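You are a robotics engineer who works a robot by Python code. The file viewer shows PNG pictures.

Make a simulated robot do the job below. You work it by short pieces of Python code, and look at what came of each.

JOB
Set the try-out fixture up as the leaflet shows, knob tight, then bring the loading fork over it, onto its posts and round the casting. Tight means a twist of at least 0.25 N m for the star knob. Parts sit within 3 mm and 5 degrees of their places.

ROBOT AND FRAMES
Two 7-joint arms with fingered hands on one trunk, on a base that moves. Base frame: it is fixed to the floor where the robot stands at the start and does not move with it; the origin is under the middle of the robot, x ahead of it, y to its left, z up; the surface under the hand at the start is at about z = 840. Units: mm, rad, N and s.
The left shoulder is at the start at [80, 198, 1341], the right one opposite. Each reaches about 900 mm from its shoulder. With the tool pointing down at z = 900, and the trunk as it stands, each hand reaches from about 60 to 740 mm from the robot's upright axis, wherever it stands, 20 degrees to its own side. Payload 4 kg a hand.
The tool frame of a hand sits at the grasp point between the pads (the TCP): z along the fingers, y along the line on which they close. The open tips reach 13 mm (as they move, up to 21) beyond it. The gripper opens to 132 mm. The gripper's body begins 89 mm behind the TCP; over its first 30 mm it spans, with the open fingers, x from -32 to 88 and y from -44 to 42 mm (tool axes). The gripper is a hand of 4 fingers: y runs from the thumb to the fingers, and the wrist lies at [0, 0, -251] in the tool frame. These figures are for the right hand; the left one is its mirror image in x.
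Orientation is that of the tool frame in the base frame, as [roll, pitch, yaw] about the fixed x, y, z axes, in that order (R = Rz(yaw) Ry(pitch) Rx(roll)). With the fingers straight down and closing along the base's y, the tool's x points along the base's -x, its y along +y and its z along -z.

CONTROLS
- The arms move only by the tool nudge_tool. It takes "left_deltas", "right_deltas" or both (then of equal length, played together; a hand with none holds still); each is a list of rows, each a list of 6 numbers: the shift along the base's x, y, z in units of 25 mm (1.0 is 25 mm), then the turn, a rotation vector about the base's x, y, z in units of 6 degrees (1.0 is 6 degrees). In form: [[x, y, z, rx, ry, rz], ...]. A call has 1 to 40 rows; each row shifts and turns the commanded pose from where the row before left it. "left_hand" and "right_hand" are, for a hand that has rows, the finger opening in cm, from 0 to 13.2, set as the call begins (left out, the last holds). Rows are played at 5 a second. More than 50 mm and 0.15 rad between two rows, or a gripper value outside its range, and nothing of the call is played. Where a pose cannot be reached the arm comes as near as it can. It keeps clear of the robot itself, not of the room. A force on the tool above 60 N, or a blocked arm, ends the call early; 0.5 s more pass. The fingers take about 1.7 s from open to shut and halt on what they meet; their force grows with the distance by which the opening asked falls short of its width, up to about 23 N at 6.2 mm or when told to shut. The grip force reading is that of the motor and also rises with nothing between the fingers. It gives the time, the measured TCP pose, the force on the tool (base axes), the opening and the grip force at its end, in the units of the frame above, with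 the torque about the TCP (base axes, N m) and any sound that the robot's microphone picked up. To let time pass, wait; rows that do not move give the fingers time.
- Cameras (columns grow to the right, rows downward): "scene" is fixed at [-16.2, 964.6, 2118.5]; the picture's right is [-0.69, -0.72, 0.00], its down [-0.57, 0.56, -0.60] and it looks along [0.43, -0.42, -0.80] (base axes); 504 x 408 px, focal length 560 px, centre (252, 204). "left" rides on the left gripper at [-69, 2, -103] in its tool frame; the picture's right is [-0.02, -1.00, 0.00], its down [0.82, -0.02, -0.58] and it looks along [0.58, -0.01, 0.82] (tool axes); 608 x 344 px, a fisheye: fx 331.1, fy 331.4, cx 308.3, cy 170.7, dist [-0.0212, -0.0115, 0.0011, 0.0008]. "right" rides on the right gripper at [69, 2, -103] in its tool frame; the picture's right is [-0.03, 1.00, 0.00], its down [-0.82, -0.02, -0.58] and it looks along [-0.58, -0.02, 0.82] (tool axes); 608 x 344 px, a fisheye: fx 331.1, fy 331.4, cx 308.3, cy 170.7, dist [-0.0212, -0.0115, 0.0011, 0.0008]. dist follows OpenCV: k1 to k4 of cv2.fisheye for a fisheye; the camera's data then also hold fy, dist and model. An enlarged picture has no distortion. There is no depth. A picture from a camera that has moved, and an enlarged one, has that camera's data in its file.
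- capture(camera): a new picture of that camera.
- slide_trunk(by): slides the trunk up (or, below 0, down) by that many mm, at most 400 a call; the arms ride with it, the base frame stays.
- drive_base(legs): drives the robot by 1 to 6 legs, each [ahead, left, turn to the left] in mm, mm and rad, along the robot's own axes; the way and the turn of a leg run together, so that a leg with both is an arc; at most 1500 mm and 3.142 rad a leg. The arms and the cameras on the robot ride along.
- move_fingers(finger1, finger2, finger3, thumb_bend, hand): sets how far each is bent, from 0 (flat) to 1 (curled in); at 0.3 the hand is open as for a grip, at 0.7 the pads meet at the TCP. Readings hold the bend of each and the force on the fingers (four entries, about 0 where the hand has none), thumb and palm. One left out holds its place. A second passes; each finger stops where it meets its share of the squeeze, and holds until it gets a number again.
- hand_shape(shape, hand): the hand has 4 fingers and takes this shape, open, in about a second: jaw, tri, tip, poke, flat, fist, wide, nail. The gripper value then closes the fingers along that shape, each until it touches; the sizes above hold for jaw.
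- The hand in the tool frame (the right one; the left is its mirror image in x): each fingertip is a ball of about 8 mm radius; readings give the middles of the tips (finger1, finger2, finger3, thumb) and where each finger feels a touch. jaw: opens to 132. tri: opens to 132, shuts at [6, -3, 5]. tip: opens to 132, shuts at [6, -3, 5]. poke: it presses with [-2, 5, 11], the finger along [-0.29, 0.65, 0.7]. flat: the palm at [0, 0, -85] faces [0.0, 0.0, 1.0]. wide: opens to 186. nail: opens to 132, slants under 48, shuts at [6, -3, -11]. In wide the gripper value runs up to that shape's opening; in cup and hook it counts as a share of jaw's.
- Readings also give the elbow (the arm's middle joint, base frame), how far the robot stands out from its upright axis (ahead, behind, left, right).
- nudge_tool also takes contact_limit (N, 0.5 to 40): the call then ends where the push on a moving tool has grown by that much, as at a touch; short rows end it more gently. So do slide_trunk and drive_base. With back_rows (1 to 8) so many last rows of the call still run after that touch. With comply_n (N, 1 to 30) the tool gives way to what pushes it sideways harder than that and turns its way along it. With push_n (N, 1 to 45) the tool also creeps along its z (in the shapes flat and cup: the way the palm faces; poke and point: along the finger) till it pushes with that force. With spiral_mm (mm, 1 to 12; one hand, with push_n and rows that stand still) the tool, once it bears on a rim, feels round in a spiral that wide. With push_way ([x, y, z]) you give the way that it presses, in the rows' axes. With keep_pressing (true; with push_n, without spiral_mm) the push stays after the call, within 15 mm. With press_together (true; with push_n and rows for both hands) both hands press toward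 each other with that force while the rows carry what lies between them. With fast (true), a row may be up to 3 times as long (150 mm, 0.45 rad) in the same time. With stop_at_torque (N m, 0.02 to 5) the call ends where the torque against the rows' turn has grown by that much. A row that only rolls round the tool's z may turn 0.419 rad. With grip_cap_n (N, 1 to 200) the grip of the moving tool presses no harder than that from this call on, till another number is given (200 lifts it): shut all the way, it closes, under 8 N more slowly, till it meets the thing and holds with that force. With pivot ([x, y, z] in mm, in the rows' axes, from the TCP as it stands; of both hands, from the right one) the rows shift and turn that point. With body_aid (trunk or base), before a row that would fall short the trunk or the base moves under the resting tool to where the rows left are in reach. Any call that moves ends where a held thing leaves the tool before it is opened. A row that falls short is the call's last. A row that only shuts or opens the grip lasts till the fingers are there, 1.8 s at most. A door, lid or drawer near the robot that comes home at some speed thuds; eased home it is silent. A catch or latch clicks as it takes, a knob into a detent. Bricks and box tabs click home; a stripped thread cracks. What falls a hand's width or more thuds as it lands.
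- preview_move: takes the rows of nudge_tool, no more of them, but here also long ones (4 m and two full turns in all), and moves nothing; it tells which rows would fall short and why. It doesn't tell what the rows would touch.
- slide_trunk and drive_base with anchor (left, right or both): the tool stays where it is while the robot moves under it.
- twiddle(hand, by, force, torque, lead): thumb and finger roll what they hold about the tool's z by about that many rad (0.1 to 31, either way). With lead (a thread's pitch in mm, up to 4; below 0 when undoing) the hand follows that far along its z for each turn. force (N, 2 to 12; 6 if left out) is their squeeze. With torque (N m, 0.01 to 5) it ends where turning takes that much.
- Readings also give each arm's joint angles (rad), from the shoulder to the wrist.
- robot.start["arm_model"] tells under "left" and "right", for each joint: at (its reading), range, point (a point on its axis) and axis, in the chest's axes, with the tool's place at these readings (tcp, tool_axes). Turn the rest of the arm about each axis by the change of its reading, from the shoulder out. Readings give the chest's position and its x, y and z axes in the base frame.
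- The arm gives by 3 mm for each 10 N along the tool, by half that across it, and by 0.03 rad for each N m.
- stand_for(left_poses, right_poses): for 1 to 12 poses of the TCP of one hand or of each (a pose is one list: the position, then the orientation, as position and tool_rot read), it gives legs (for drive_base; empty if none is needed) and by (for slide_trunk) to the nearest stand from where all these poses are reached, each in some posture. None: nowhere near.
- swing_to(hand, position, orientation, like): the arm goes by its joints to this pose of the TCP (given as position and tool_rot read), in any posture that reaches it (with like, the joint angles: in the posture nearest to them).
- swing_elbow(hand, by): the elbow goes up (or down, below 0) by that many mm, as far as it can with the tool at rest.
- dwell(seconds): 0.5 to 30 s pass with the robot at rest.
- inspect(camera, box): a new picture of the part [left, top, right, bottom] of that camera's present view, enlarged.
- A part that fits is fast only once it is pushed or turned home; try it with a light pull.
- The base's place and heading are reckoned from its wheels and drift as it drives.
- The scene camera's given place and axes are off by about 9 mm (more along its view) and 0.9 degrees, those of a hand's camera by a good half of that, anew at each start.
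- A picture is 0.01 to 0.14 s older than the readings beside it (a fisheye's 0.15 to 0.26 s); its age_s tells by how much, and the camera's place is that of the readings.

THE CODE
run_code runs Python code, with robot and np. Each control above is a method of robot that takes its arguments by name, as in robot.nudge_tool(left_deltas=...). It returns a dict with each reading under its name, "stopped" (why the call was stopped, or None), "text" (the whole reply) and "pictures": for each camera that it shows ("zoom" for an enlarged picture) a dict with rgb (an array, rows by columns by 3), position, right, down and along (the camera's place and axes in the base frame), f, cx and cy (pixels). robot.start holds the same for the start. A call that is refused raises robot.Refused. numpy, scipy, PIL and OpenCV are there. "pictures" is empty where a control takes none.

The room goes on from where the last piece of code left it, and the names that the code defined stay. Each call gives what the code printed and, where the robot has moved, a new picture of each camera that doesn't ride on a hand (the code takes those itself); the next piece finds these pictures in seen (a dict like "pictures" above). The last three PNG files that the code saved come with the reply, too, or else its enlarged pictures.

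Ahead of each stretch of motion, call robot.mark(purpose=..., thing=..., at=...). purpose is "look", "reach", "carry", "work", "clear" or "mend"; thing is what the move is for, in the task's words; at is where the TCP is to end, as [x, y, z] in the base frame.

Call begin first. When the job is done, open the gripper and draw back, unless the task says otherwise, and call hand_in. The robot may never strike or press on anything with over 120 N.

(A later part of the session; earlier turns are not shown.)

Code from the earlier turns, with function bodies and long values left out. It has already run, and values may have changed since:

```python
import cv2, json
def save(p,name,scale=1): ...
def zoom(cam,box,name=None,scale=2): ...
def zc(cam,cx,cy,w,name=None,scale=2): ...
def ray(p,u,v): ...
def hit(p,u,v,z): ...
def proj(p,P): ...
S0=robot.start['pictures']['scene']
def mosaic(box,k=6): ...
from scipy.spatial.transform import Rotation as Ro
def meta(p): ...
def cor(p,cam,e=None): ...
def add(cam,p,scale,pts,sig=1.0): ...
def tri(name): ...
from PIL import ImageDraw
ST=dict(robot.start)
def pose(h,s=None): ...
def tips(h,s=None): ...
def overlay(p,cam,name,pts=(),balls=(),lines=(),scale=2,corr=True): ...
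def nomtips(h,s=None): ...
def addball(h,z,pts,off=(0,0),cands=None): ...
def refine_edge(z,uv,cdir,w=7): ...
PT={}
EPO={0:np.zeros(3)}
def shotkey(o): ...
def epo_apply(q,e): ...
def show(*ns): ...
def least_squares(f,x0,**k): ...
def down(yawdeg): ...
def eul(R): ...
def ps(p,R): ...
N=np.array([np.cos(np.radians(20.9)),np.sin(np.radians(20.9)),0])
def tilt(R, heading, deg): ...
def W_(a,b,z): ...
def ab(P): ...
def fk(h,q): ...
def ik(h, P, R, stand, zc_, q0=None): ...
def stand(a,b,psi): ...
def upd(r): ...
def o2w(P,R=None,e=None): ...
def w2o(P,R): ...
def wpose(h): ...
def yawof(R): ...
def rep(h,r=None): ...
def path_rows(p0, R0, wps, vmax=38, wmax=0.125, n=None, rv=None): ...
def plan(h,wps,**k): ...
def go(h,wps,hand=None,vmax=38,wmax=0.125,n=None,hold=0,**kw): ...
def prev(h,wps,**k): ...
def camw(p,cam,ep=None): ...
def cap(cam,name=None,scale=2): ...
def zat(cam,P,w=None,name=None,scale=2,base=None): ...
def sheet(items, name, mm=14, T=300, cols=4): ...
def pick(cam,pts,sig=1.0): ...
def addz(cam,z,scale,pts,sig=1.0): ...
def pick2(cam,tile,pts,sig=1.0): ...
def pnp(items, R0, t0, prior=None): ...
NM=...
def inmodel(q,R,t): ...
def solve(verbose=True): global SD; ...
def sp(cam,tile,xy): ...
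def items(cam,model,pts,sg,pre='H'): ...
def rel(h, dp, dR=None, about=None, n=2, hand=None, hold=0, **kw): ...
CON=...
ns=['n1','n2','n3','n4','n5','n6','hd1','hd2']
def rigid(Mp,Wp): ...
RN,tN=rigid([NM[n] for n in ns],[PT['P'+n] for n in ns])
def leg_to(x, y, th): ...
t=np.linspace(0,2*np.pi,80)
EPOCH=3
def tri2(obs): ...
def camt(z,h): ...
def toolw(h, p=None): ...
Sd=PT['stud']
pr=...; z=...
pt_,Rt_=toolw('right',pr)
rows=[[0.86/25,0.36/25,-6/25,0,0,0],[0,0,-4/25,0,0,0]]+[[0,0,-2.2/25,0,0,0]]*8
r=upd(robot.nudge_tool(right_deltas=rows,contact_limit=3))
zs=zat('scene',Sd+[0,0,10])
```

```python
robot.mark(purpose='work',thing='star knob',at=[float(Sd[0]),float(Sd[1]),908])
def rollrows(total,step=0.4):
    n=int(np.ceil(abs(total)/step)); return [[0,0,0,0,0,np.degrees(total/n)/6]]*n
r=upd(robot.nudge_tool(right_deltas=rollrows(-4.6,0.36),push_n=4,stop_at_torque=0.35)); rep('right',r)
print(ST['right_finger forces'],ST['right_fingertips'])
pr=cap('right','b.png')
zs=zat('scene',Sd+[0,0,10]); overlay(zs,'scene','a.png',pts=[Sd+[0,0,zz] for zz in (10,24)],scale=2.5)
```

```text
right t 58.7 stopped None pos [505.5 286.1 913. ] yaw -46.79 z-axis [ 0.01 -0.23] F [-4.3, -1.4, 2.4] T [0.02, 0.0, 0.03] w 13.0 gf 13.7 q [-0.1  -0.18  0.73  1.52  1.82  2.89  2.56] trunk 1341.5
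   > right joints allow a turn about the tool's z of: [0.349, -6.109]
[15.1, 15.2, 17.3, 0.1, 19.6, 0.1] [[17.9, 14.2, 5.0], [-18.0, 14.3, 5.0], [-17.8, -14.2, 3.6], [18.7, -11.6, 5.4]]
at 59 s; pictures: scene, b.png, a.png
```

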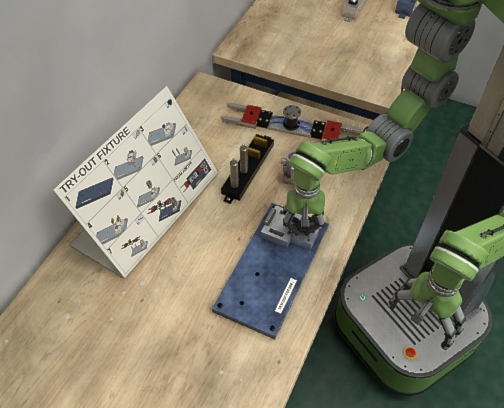

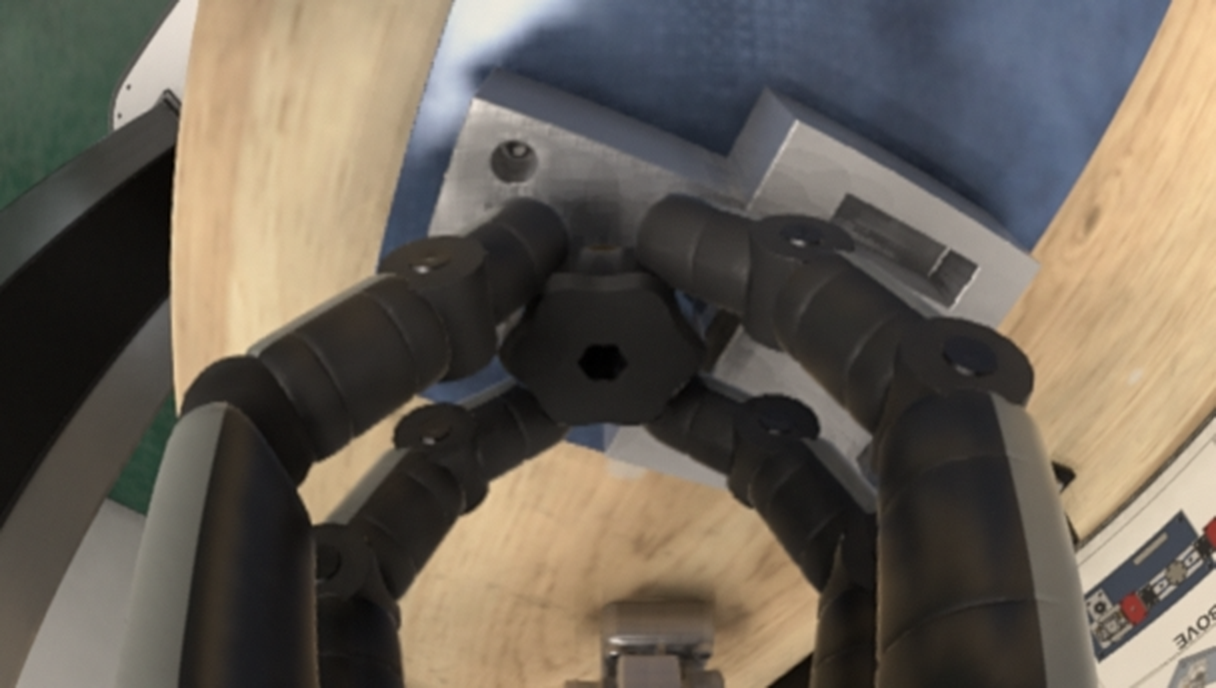

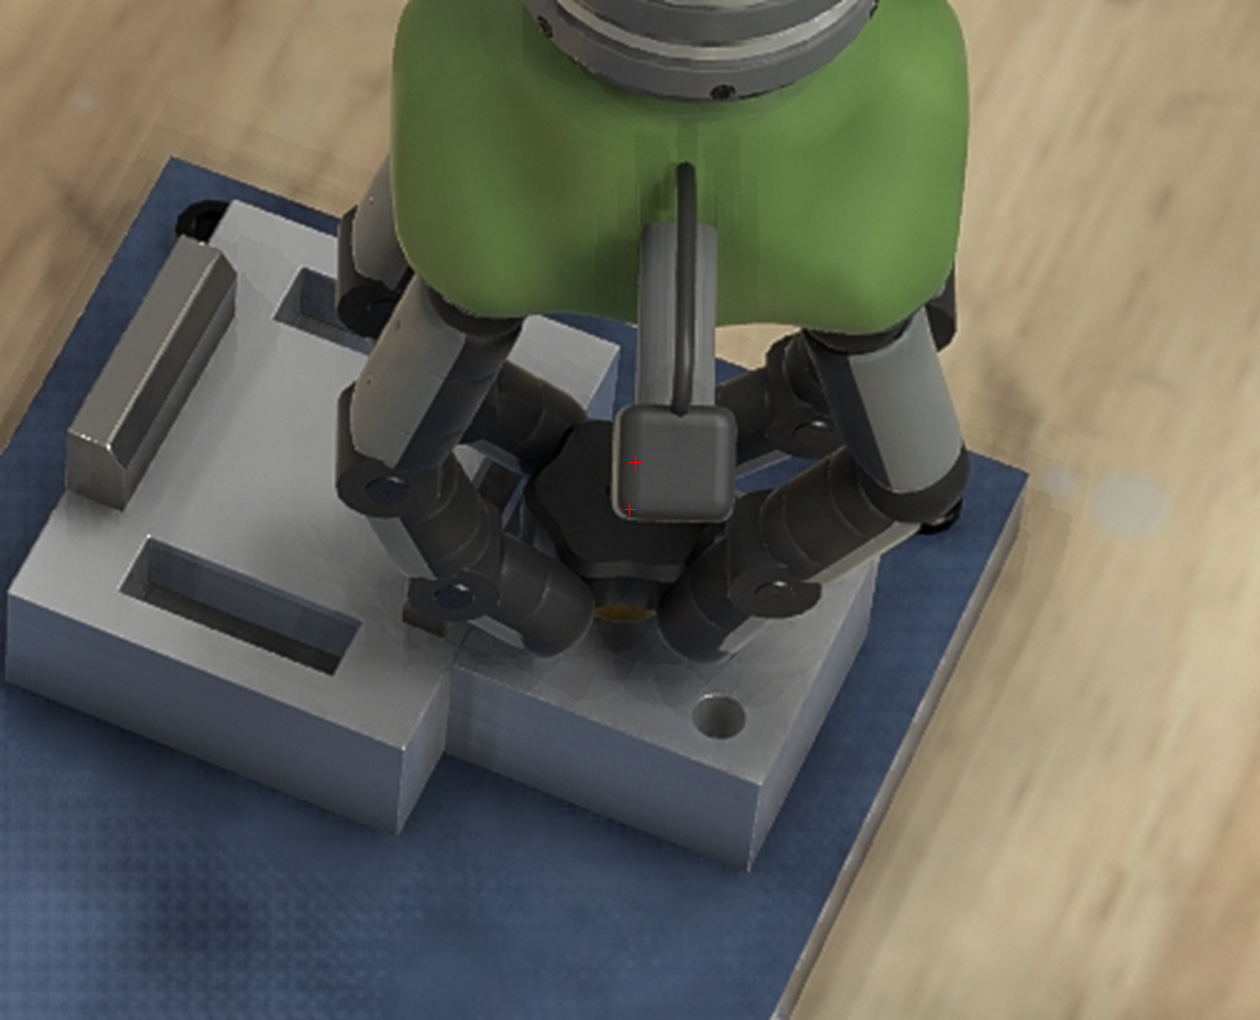

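```python
def sweep(dz=0.0,tq=0.35):
    rows=[[0,0,dz/25,0,0,0]]+rollrows(np.radians(300),0.41)
    r=upd(robot.nudge_tool(right_deltas=rows,right_hand=3.2)); rep('right',r)
    zs=zat('scene',Sd+[0,0,10])
    r=upd(robot.nudge_tool(right_deltas=[[0]*6]+rollrows(-np.radians(300),0.36),right_hand=0,push_n=2.5,stop_at_torque=tq)); rep('right',r)
    print(ST['right_finger forces'],ST['right_fingertips'])
    return zs,r
zs,r=sweep(dz=1.5)
overlay(zs,'scene','a.png',pts=[Sd+[0,0,zz] for zz in (10,24)],scale=2.5)
pr=cap('right','b.png')
```

```text
right t 62.1 stopped None pos [508.3 287.  913.3] yaw -106.37 z-axis [-0.07  0.08] F [-0.5, 0.0, -1.3] T [-0.02, 0.02, 0.03] w 32.8 gf 0.1 q [-0.1  -0.51  1.34  0.97  2.33  2.27 -2.19] trunk 1362.1
   > right joints allow a turn about the tool's z of: [5.585, -0.873]
right t 67.5 stopped None pos [505.5 286.9 909.5] yaw -46.73 z-axis [-0.14  0.02] F [-1.6, -1.1, 1.9] T [-0.01, 0.03, 0.02] w 15.5 gf 14.2 q [-0.1  -0.02  0.36  1.73  1.83  2.88  2.56] trunk 1362.6
   > right joints allow a turn about the tool's z of: [0.349, -6.109]
[14.1, 13.1, 14.4, 0.1, 14.5, 0.0] [[17.6, 13.8, 3.8], [-18.1, 14.8, 4.4], [-18.3, -13.8, 4.0], [19.3, -13.1, 5.3]]
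at 68 s; pictures: scene, a.png, b.png
```

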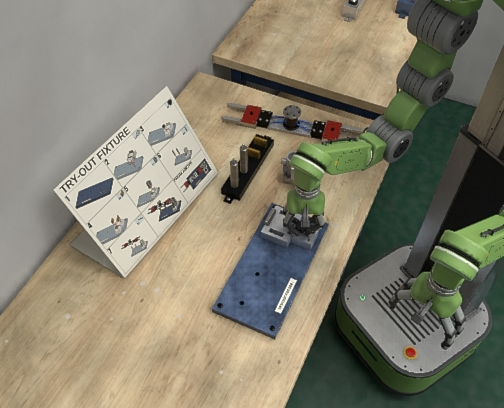

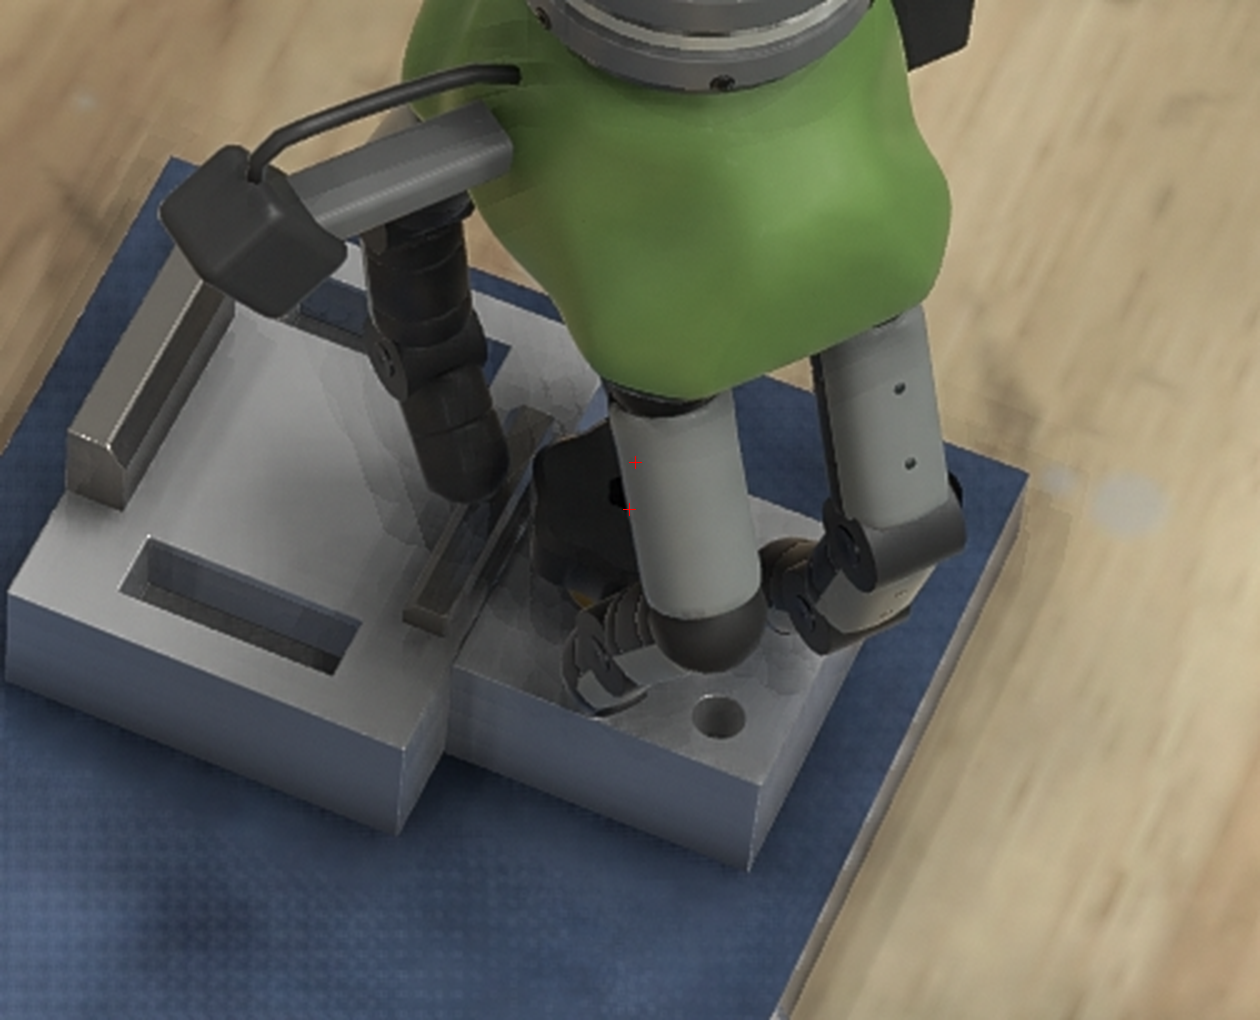

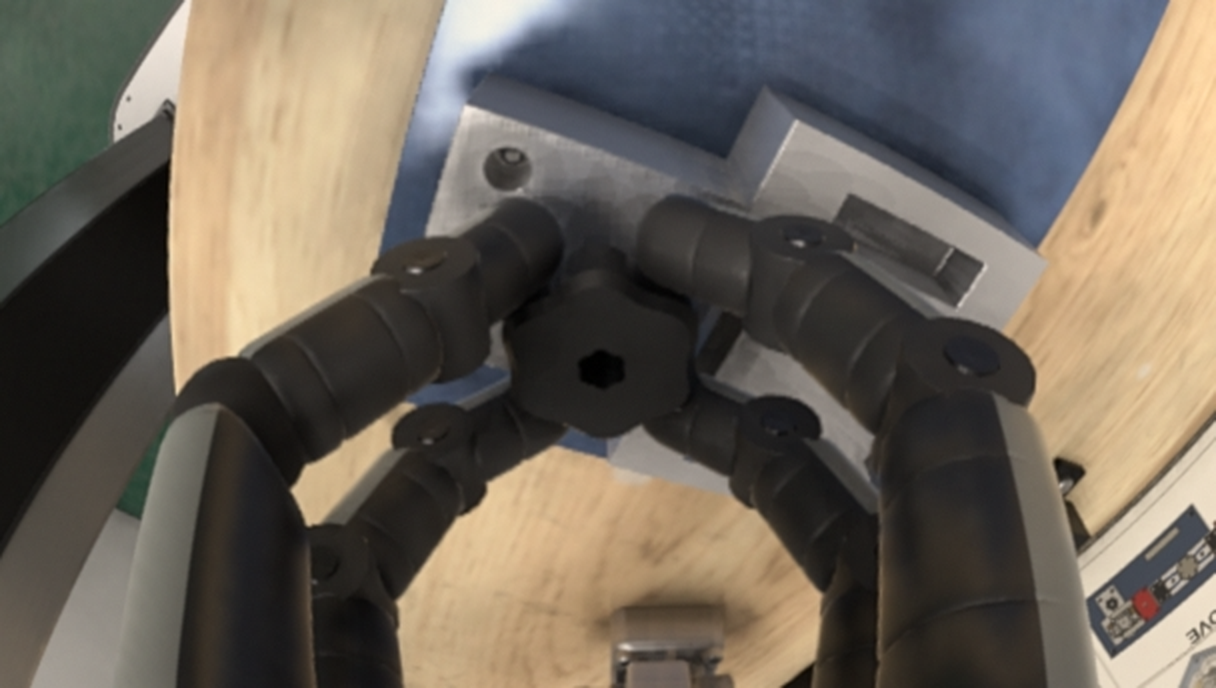

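```python
def knob_state(name=None):
    z=zat('right',o2w(pose('right')[0]),w=150); qt=camt(z,'right')
    im=cv2.GaussianBlur(np.asarray(z['rgb']).astype(np.float32).mean(2),(0,0),1.5)
    u,v=proj(qt,np.array([0,0,-3.])); x0,y0=int(u-80),int(v-80); sub=im[y0:y0+160,x0:x0+160]
    th=(np.percentile(sub,4)+np.median(sub))/2; m=(sub<th).astype(np.uint8)
    n,lab,st,cen=cv2.connectedComponentsWithStats(m); i=1+np.argmax(st[1:,4]); c=cen[i]+[x0+0.5,y0+0.5]
    d=ray(qt,*c); P=qt['position']+d*(0-qt['position'][0])/d[0]
    ys,xs=np.nonzero(lab==i); pts=np.array([hit(qt,x+x0+.5,y+y0+.5,P[2]) for x,y in zip(xs[::3],ys[::3])])-P
    zc_=pts[:,0]+1j*pts[:,1]; ph=np.degrees(np.angle((zc_**6).sum()))/6
    if name: save(z,name,1)
    return P.round(2),round(ph,1)
print(knob_state())
def sweep(ztgt,tq=0.35,back=300,fwd=300):
    dz=ztgt-wpose('right')[0][2]
    rows=[[0]*6,[0,0,dz/25,0,0,0]]+rollrows(np.radians(back),0.41)
    r=upd(robot.nudge_tool(right_deltas=rows,right_hand=4.0)); rep('right')
    print('   open: knob in tool',knob_state('c.png'))
    r=upd(robot.nudge_tool(right_deltas=[[0]*6]+rollrows(-np.radians(fwd),0.36),right_hand=0,push_n=2,stop_at_torque=tq)); rep('right')
    print('   held: knob in tool',knob_state('b.png'),ST['right_finger forces'])
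    return r
r=sweep(913,back=330,fwd=320)
```

```text
(array([ 0.  ,  0.3 , -6.36]), np.float64(-0.3))
right t 72.4 stopped None pos [506.5 285.9 914.1] yaw -76.41 z-axis [ 0.23 -0.06] F [0.6, -0.6, -0.3] T [0.02, 0.03, 0.0] w 41.4 gf 0.0 q [-0.11 -0.52  1.37  0.93  2.35  2.22 -2.68] trunk 1367.6
   open: knob in tool (array([ 0.  , -0.33, -2.36]), np.float64(26.1))
right t 78.6 stopped None pos [506.  284.8 910. ] yaw -36.64 z-axis [0.04 0.15] F [1.4, 0.2, 3.0] T [-0.02, -0.01, 0.03] w 16.5 gf 13.8 q [-0.1  -0.02  0.34  1.74  1.88  2.82  2.44] trunk 1367.7
   held: knob in tool (array([ 0.  ,  0.1 , -4.54]), np.float64(27.8)) [15.6, 13.6, 15.1, 0.0, 11.7, 0.0]
at 79 s; pictures: scene, c.png, b.png
```

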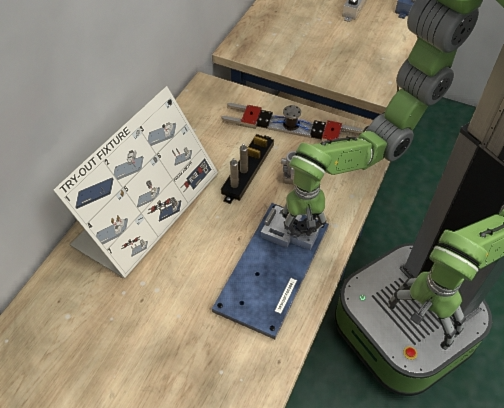

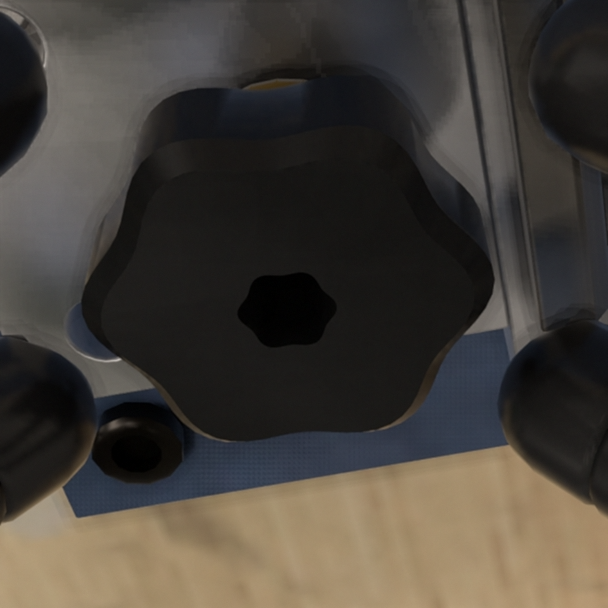

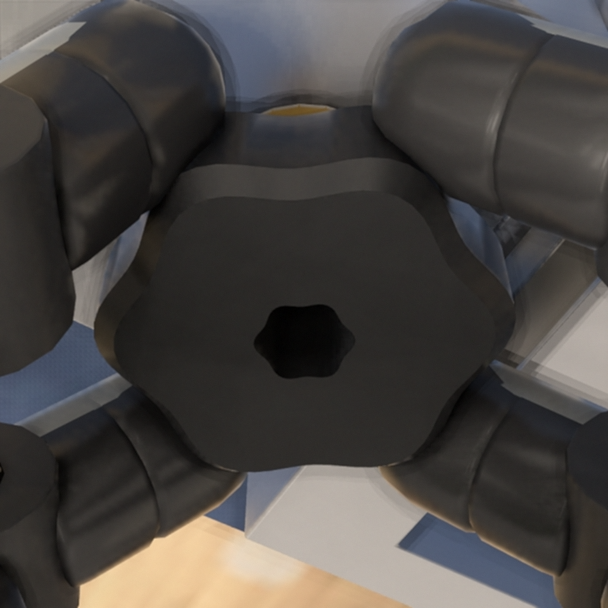

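```python
for zt in (913,912.3,911.8):
    r=sweep(zt,back=300,fwd=300)
    if r['stopped']: break
print(r['text'])
```

```text
right t 83.1 stopped None pos [505.4 284.5 913.2] yaw -96.23 z-axis [-0.28 -0.14] F [0.3, 0.4, -0.1] T [-0.01, 0.01, -0.05] w 39.1 gf 0.1 q [-0.1  -0.48  1.27  1.02  2.32  2.28 -2.37] trunk 1367.6
   open: knob in tool (array([ 0.  ,  1.22, -1.76]), np.float64(28.0))
right t 88.7 stopped None pos [507.5 286.5 910.4] yaw -36.7 z-axis [-0.1  -0.04] F [1.9, -0.4, 2.7] T [0.05, -0.01, 0.02] w 12.6 gf 13.9 q [-0.1   0.01  0.29  1.76  1.84  2.86  2.4 ] trunk 1367.7
   held: knob in tool (array([ 0.  ,  0.3 , -2.67]), np.float64(28.7)) [14.5, 16.8, 13.5, 0.0, 15.7, 0.0]
right t 93.6 stopped None pos [505.  285.9 913.4] yaw -96.23 z-axis [-0.05 -0.17] F [-0.3, 0.1, 0.3] T [0.01, 0.01, 0.02] w 40.5 gf 0.1 q [-0.1  -0.47  1.24  1.05  2.3   2.3  -2.38] trunk 1367.7
   open: knob in tool (array([ 0.  ,  0.16, -0.8 ]), np.float64(-29.7))
right t 98.7 stopped None pos [505.8 285.5 910.1] yaw -36.87 z-axis [-0.26 -0.06] F [3.4, 1.4, 2.4] T [0.05, 0.02, 0.06] w 13.8 gf 14.5 q [-0.1   0.03  0.26  1.78  1.83  2.88  2.39] trunk 1367.7
   held: knob in tool (array([ 0.  ,  0.64, -1.99]), np.float64(29.5)) [17.1, 14.2, 14.2, 0.0, 13.2, 0.0]
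right t 103.2 stopped None pos [506.1 285.5 910.9] yaw -96.18 z-axis [ 0.03 -0.06] F [0.1, 0.3, 0.0] T [-0.01, 0.01, 0.01] w 41.5 gf 0.0 q [-0.11 -0.45  1.22  1.06  2.3   2.31 -2.39] trunk 1367.6
   open: knob in tool (array([0. , 0.4, 0.3]), np.float64(28.8))
right t 106.6 stopped stopped in row 7 (right hand): the torque grew by the amount asked; the commanded pose is now the measured one pos [505.6 286.7 909.8] yaw 161.04 z-axis [0.16 0.1 ] F [-1.0, 1.6, 1.6] T [0.01, -0.01, -0.1] w 16.3 gf 13.8 q [-0.11 -0.32  0.92  1.32  2.17  2.48 -0.72] trunk 1367.7
   held: knob in tool (array([ 0.  , -1.  , -2.78]), np.float64(24.0)) [20.5, 20.0, 18.5, 0.0, 15.4, 0.0]
clock: 106.6
left_position: [113.2, 332.7, 1011.6]
left_tool_rot: [-3.132, -0.003, -1.489]
left_contact_force: [0.8, -0.2, -0.3]
left_ft_torque: [0.0, -0.02, 0.0]
left_grip_width: 114.8
left_grasp_force: 0.0
left_shape: jaw
left_bend: [0.35, 0.35, 0.35, 0.35]
left_finger forces: [0.1, 0.0, 0.0, 0.0, 0.1, 0.1]
left_fingertips: [[-18.5, 64.5, 4.7], [18.5, 65.3, 4.5], [18.4, -65.6, 6.0], [-18.3, -64.6, 5.2]]
left_joint angles: [0.086, -0.592, 1.496, 1.155, 1.299, -2.855, 3.019]
left_elbow: [88.3, 46.7, 1151.1]
right_position: [495.5, 297.0, 909.8]
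right_tool_rot: [-3.139, -0.002, -0.304]
right_contact_force: [-1.0, 1.6, 1.6]
right_ft_torque: [0.01, -0.01, -0.1]
right_grip_width: 16.3
right_grasp_force: 13.8
right_shape: tip
right_bend: [0.68, 0.69, 0.67, 0.65]
right_finger forces: [20.5, 20.0, 18.5, 0.0, 15.4, 0.0]
right_fingertips: [[17.4, 13.1, 4.3], [-18.5, 11.9, 3.9], [-18.0, -12.9, 3.9], [20.6, -13.9, 3.7]]
right_touch: [[14.9, 9.8, 3.7], [-14.7, 9.9, 4.5], [-15.0, -10.4, 4.2], [16.5, -12.6, 3.6]]
right_joint angles: [-0.108, -0.316, 0.915, 1.323, 2.169, 2.48, -0.716]
right_elbow: [480.2, -5.3, 1090.4]
right joints allow a turn about the tool's z of: [4.014, -2.443]
trunk travel left (down, up): [-777.0, 63.0]
robot x, y, heading: [269.4, -124.1, 1.416]
stands out: [521.0, 275.0, 308.0, 275.0]
chest position: [267.3, -123.0, 1367.7]
chest axes: [[0.1567, 0.9876, -0.0015], [-0.9876, 0.1567, -0.0005], [-0.0003, 0.0015, 1.0]]
stopped in row 7 (right hand): the torque grew by the amount asked; the commanded pose is now the measured one
at 107 s; pictures: scene, c.png, b.png
```

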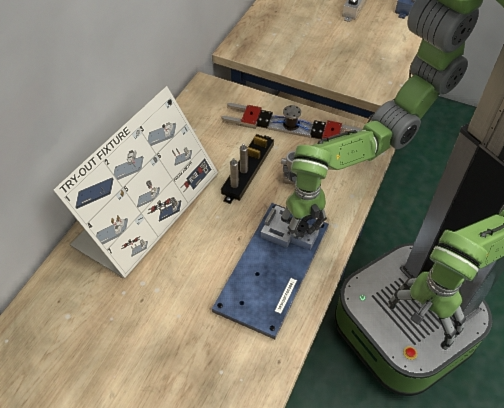

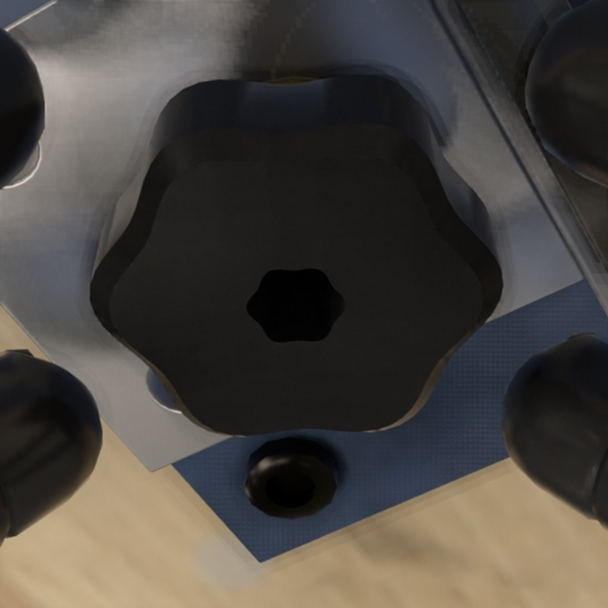

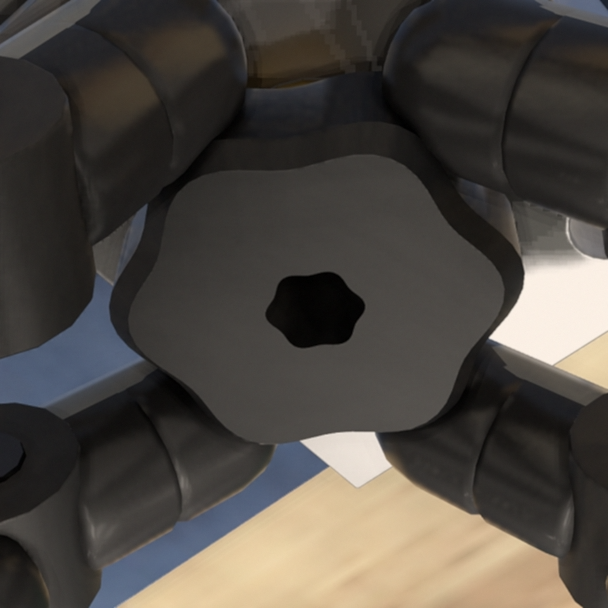

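```python
for i in range(5):
    r=upd(robot.nudge_tool(right_deltas=[[0,0,0,0,0,-np.degrees(0.025)/6]]*2+[[0]*6]*2)); rep('right')
    if ST['right_ft_torque'][2]>=0.33: break
print(knob_state('b.png'),ST['right_finger forces'])
```

```text
right t 107.6 stopped None pos [505.9 286.9 910. ] yaw 158.8 z-axis [-0.02 -0.21] F [-2.2, -1.0, -0.3] T [0.0, 0.01, 0.15] w 16.3 gf 14.1 q [-0.11 -0.31  0.91  1.32  2.16  2.49 -0.68] trunk 1367.6
right t 108.5 stopped None pos [506. 287. 910.] yaw 156.34 z-axis [ 0.28 -0.08] F [-2.3, -0.4, -0.5] T [-0.02, 0.02, 0.35] w 16.3 gf 14.2 q [-0.11 -0.31  0.9   1.33  2.16  2.49 -0.64] trunk 1367.6
(array([ 0.  , -0.91, -2.74]), np.float64(20.0)) [26.7, 15.2, 24.7, 0.0, 11.4, 0.0]
at 109 s; pictures: scene, b.png
```

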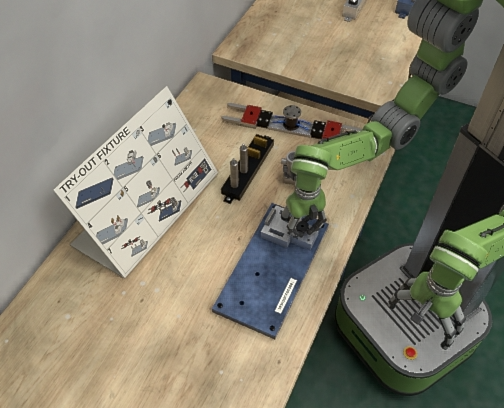

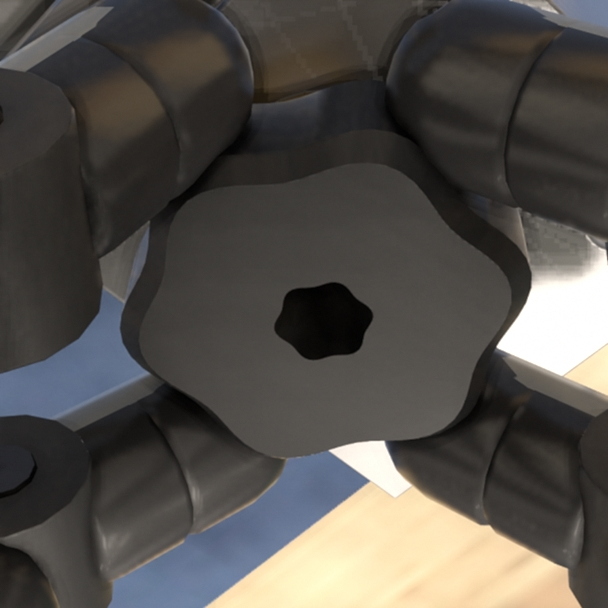

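```python
def hand_spheres(w):
    yt=w/2+8; yp=min(45+0.33*(w-13),72); yd=min(yt+17-0.12*(w-13),74)
    S=[]
    for sx in (-18,18):
        for sy in (-1,1):
            ch=[(yt,5,8),(yd,-9,9.5),(yp,-36,10.5),(33,-85,11)]
            for (y0,z0,r0),(y1,z1,r1) in zip(ch[:-1],ch[1:]):
                for f in np.linspace(0,1,4): S.append([sx,sy*(y0+f*(y1-y0)),z0+f*(z1-z0),r0+f*(r1-r0)])
    for x in (-15,15):
        for y in (-26,0,26): S.append([x,y,-105,18])
    S+=[[72,2,-106,18],[45,2,-120,12],[-48,0,-140,20],[0,0,-160,45],[0,0,-230,55]]
    return np.array(S,float)
OBST={}
def cyl(n,P,r,top): OBST[n]=(np.array(P[:2],float),r,top)
J1=np.mean([PT['j1'+c] for c in 'abcd'],0); J2=np.mean([PT['j2'+c] for c in 'abcd'],0); print(J1.round(1),J2.round(1),ab(J1),ab(J2),ab(PT['p1f']))
for n in ('p1','p2'): cyl(n,PT[n+'f'],11,960); cyl(n+'pin',PT[n+'f'],4,976)
cyl('casting',PT['ctop'],46,931); cyl('knob',Sd,18.5,912); cyl('flange',[800,-12],28,915)
def clearance(h,rows,w,extra=(),skip=()):
    p,R=wpose(h); S=hand_spheres(w)
    if len(extra): S=np.vstack([S,extra])
    Rz=Ro.from_euler('z',EPO[EPOCH][2]).as_matrix(); best={}
    for i,row in enumerate(rows):
        for k_ in range(4):
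            p=p+Rz@np.array(row[:3])*25/4; R=Ro.from_rotvec(Rz@np.radians(np.array(row[3:])*6/4)).as_matrix()@R
            C=p+S[:,:3]@R.T
            for n,(c,r_,top) in OBST.items():
                if n in skip: continue
                dr=np.maximum(np.linalg.norm(C[:,:2]-c,axis=1)-r_,0); dz=np.maximum(C[:,2]-top,0); d=(np.hypot(dr,dz)-S[:,3]).min()
                if n not in best or d<best[n][0]: best[n]=(round(float(d),1),i)
    return {n:v for n,v in best.items() if v[0]<40}
jv=(PT['j1c']+PT['j1d']-PT['j1a']-PT['j1b'])+(PT['j2c']+PT['j2d']-PT['j2a']-PT['j2b']); yawJ=np.degrees(np.arctan2(jv[1],jv[0])); print('jaw heading',yawJ)
pw,Rw=wpose('right')
Hj=J1+[0,0,28]
wps=[(pw+[0,0,35],down(150)),(W_(700,-50,985),down(95)),(W_(785,-175,965),down(35)),(Hj,down(yawJ))]
rows=[[0]*6]+plan('right',wps,wmax=0.14)
print(clearance('right',rows,30)); print(robot.preview_move(right_deltas=rows)['text'])
Sc=cor(S0,'scene'); qn=inmodel(camw(zs,'scene'),RN,tN)
print('tall stop inner foot',hit(qn,122/2.5,508/2.5,28).round(1),'outer foot',hit(qn,67/2.5,492/2.5,28).round(1),'low stop foot',hit(qn,403/2.5,622/2.5,28).round(1),hit(qn,443/2.5,636/2.5,28).round(1))
```

```text
[821.  129.2 888.4] [803.4 175.8 888.4] [ 813.1 -172.1  888.4] [ 813.2 -122.4  888.4] [813.4 -57.7 959. ]
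jaw heading 20.133796279427667
{'casting': (33.3, 15), 'knob': (1.7, 0)}
every row is in reach
right fingertips at the last pose, as now bent (base frame): [[793.0, 152.0, 911.0], [827.0, 164.0, 911.0], [836.0, 141.0, 911.0], [801.0, 126.0, 911.0]]
tall stop inner foot [85.3 22.8 28. ] outer foot [95.4 23.8 28. ] low stop foot [31.  23.6 28. ] [23.5 23.2 28. ]
at 109 s; pictures: scene
```

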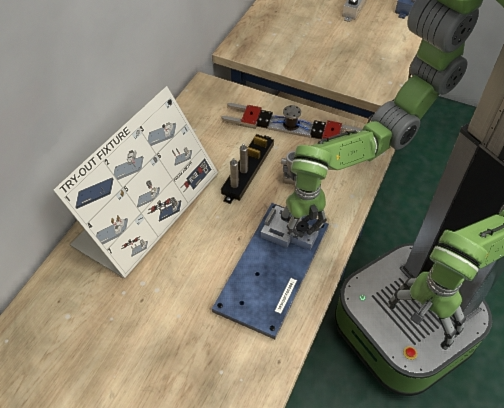

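```python
robot.mark(purpose='reach',thing='first brass jaw',at=[float(J1[0]),float(J1[1]),885])
r=upd(robot.nudge_tool(right_deltas=rows+[[0]*6],right_hand=3.2)); rep('right',r)
pr=cap('right','a.png')
sheet([('right',n) for n in ['j1a','j1b','j1c','j1d','k1','k2','j2a','j2b','r2','r1']]+[('scene','j2b'),('scene','j2d')],'b.png',mm=10)
zs=zat('scene',Sd+[20,10,0]); overlay(zs,'scene','c.png',pts=[Sd+[0,0,10]]+[RN@np.array(NM[n],float)+tN for n in ['n1','n2','n3','n4','n5','n6']],scale=2.5)
```

```text
right t 113.9 stopped None pos [822.1 128.7 914. ] yaw 19.17 z-axis [-0.02 -0.11] F [-0.4, 0.0, -0.4] T [-0.03, -0.03, -0.01] w 31.4 gf 0.0 q [0.83 0.01 0.49 1.51 2.   2.69 0.65] trunk 1367.9
   > right joints allow a turn about the tool's z of: [2.443, -4.014]
at 114 s; pictures: scene, a.png, b.png, c.png
```

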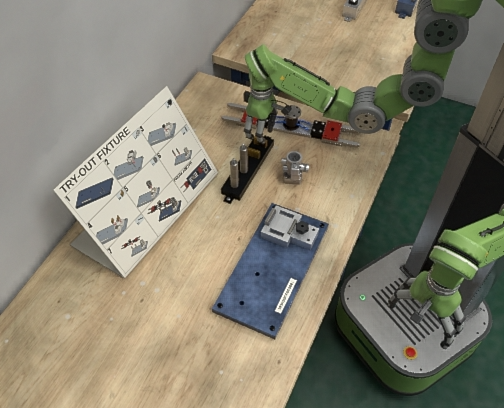

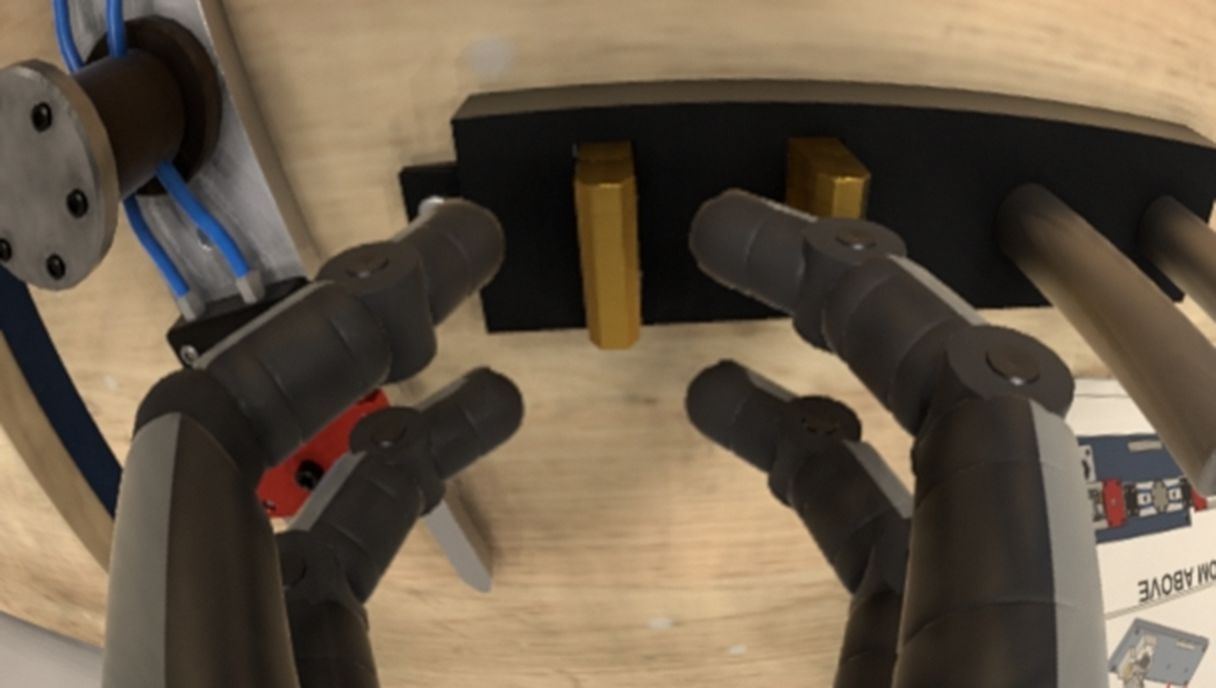

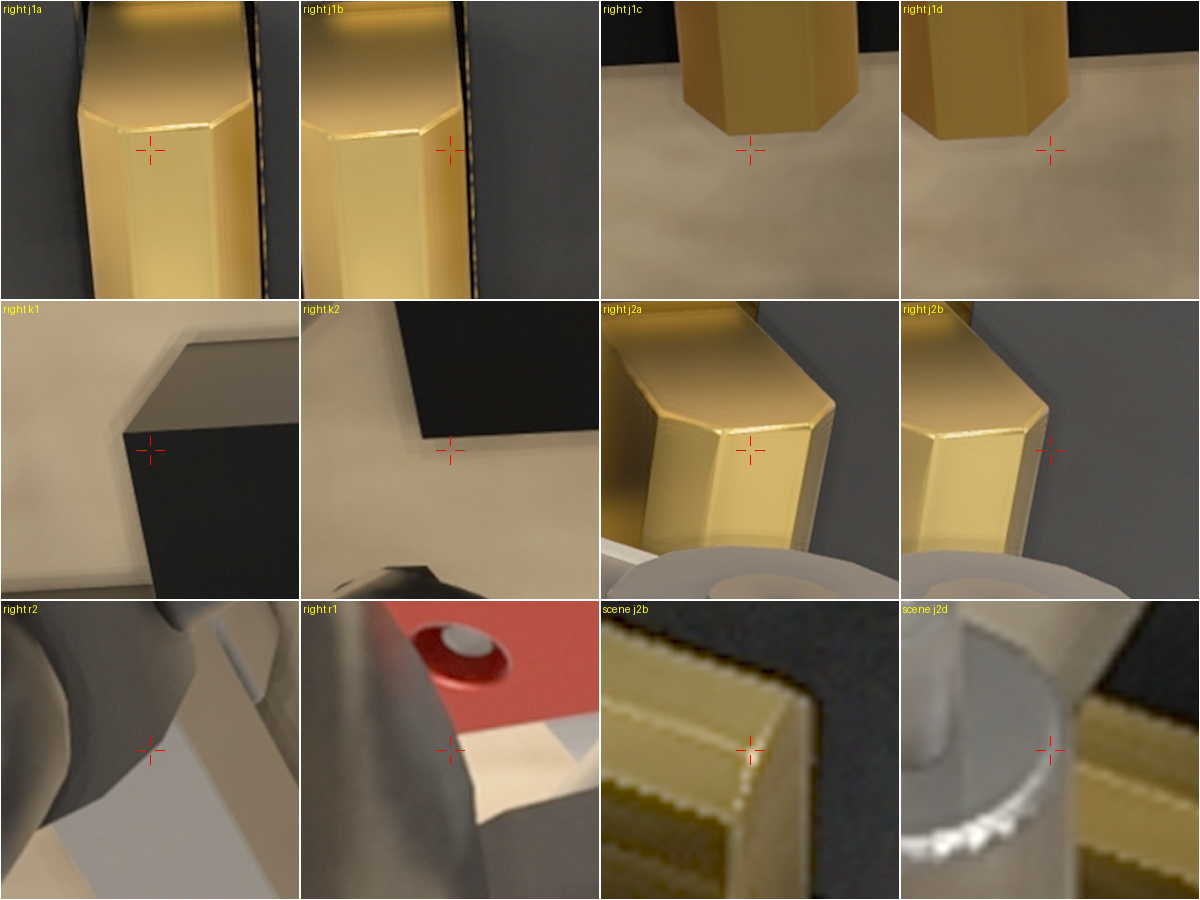

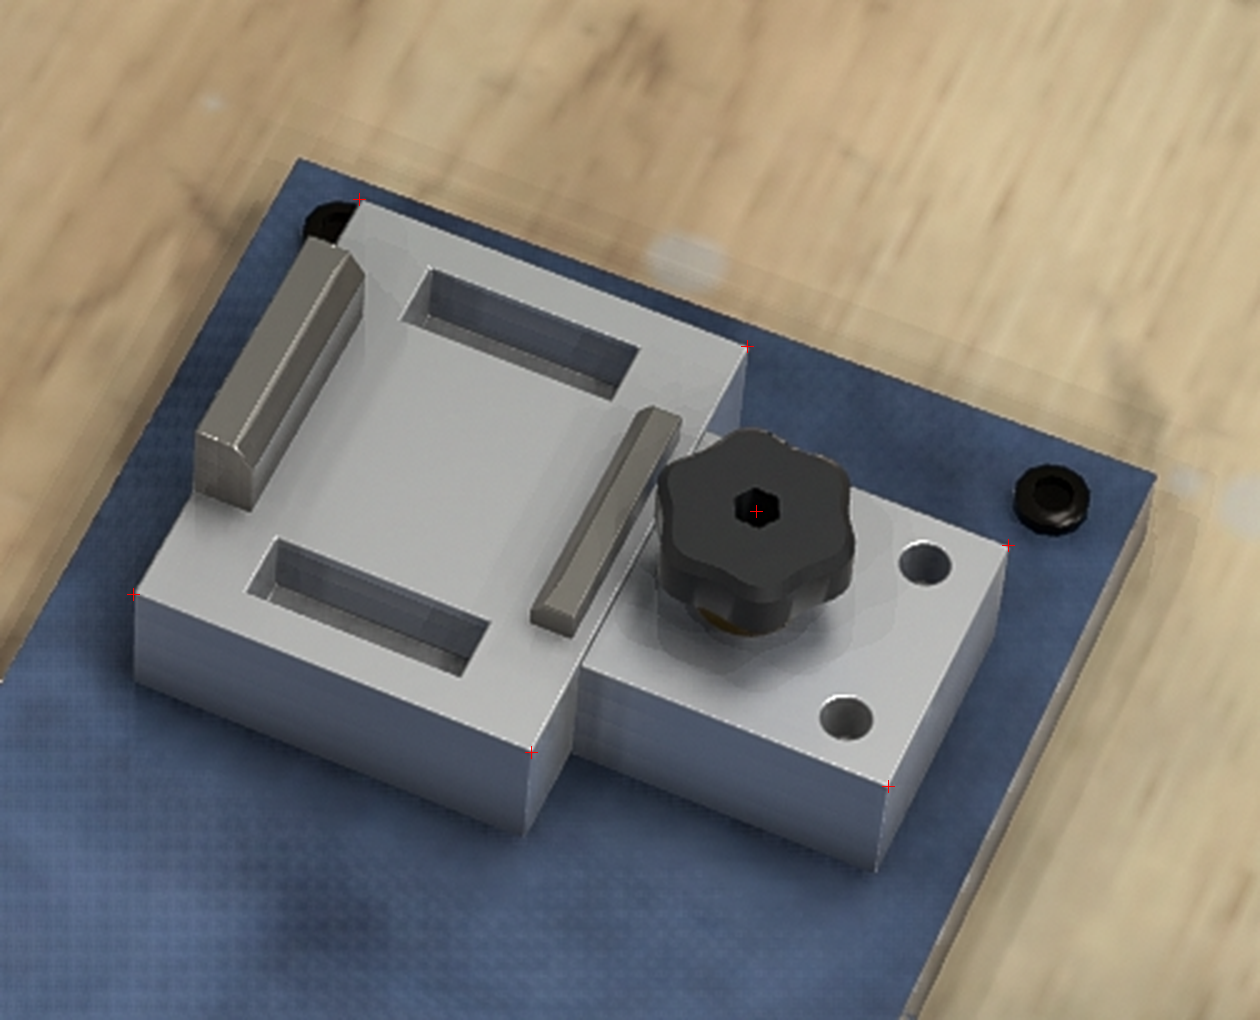

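```python
pick('right',dict(j1a=(120,130),j1b=(421,134),j1c=(728,135),j1d=(1029,134),k1=(123,433),k2=(422,439),j2a=(723,432),j2b=(1024,430)))
pick2('right','k1',dict(k1b=(187,343))); pick('scene',dict(j2b=(752,752)))
SL={'Rfo':[78.7,-39.6,28],'Rno':[37.3,-39.6,28],'Rni':[37.3,-26.4,28],'Rfi':[78.7,-26.4,28],'Lfi':[78.7,26.4,28],'Lni':[37.3,26.4,28],'Lno':[37.3,39.6,28],'Lfo':[78.7,39.6,28]}
for n in SL: PT['S'+n]=RN@np.array(SL[n])+tN; CON.append(('z','Pn5','S'+n))
addz('scene',zs,2.5,dict(SRfo=(430,267),SRno=(641,347),SRni=(611,402),SRfi=(401,321),SLfi=(277,537),SLni=(490,621),SLno=(461,677),SLfo=(247,593),Pn1=(135,593),Pn2=(362,201)))
sol=solve()
RN,tN=rigid([NM[n] for n in ns],[PT['P'+n] for n in ns]); yawNest=np.degrees(Ro.from_matrix(RN).as_rotvec()[2]); print(tN.round(2),yawNest)
for n in SL: print(n,(RN.T@(PT['S'+n]-tN)).round(1),end='; ')
J1=np.mean([PT['j1'+c] for c in 'abcd'],0); J2=np.mean([PT['j2'+c] for c in 'abcd'],0)
def jhead(j): v=PT[j+'c']+PT[j+'d']-PT[j+'a']-PT[j+'b']; return np.degrees(np.arctan2(v[1],v[0])),np.linalg.norm(v)/2
print(J1.round(2),jhead('j1'),jhead('j2'))
pt_,Rt_=toolw('right',pr); print(pt_.round(2),yawof(Rt_),np.degrees(Rt_[:2,2]))
yj=jhead('j1')[0]; Gj=J1-0.5*N+[0,0,-2]
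r=rel('right',Gj-pt_,down(yj)@Rt_.T,n=3,hand=2.4,hold=1)
pr=cap('right'); zj=zat('right',J1,w=170)
qt=camt(zj,'right'); im=overlay(zj,'right',None,scale=2); d=ImageDraw.Draw(im)
for sx in (-20,20):
    for sy in (-3,3):
        u,v=proj(qt,np.array([sx,sy,-2.]))*2; d.line([u-8,v,u+8,v],fill=(255,0,0)); d.line([u,v-8,u,v+8],fill=(255,0,0))
im.save('a.png')
```

```text
cost 81.6 ball r 8.19 epochs {1: array([ 1.9885, -2.0755, -0.0035]), 2: array([ 11.7691, -11.3935,  -0.0264]), 3: array([ 10.3866, -12.5286,  -0.0275])}
scene [-1.6  1.5 23.3] [ 0.41 -0.17 -0.  ] sd [2.3 2.  1.7] [0.08 0.09 0.06]
left [ 1.1  2.6 -5. ] [-0.23  0.06  0.42] sd [0.3 0.4 0.3] [0.11 0.08 0.06]
right [ 0.7 -4.4  6.7] [-0.05  0.74  0.36] sd [0.3 0.3 0.4] [0.11 0.11 0.06]
big: [('scene', 'r2', [-0.2, -0.8])]
[507.12 285.67 859.58] 20.225404113494317
Rfo [ 78.4 -39.7  28. ]; Rno [ 37.2 -39.7  28. ]; Rni [ 37.3 -26.3  28. ]; Rfi [ 78.2 -26.4  28. ]; Lfi [78.5 26.1 28. ]; Lni [37.6 26.1 28. ]; Lno [37.4 39.1 28. ]; Lfo [78.2 39.2 28. ]; [821.13 129.11 888.09] (np.float64(20.506855532446973), np.float64(39.31415342871373)) (np.float64(20.21411735403762), np.float64(39.50311658957256))
[821.98 127.22 913.96] 19.085167403216285 [-0.08053548 -0.09006367]
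right t 114.8 stopped None pos [820.  129.9 886.7] yaw 20.57 z-axis [0.17 0.03] F [0.4, -0.5, 0.1] T [-0.04, -0.01, -0.01] w 24.4 gf 0.0 q [0.83 0.05 0.37 1.55 2.1  2.57 0.73] trunk 1362.1
   > right joints allow a turn about the tool's z of: [2.269, -4.014]
at 115 s; pictures: scene, a.png
```

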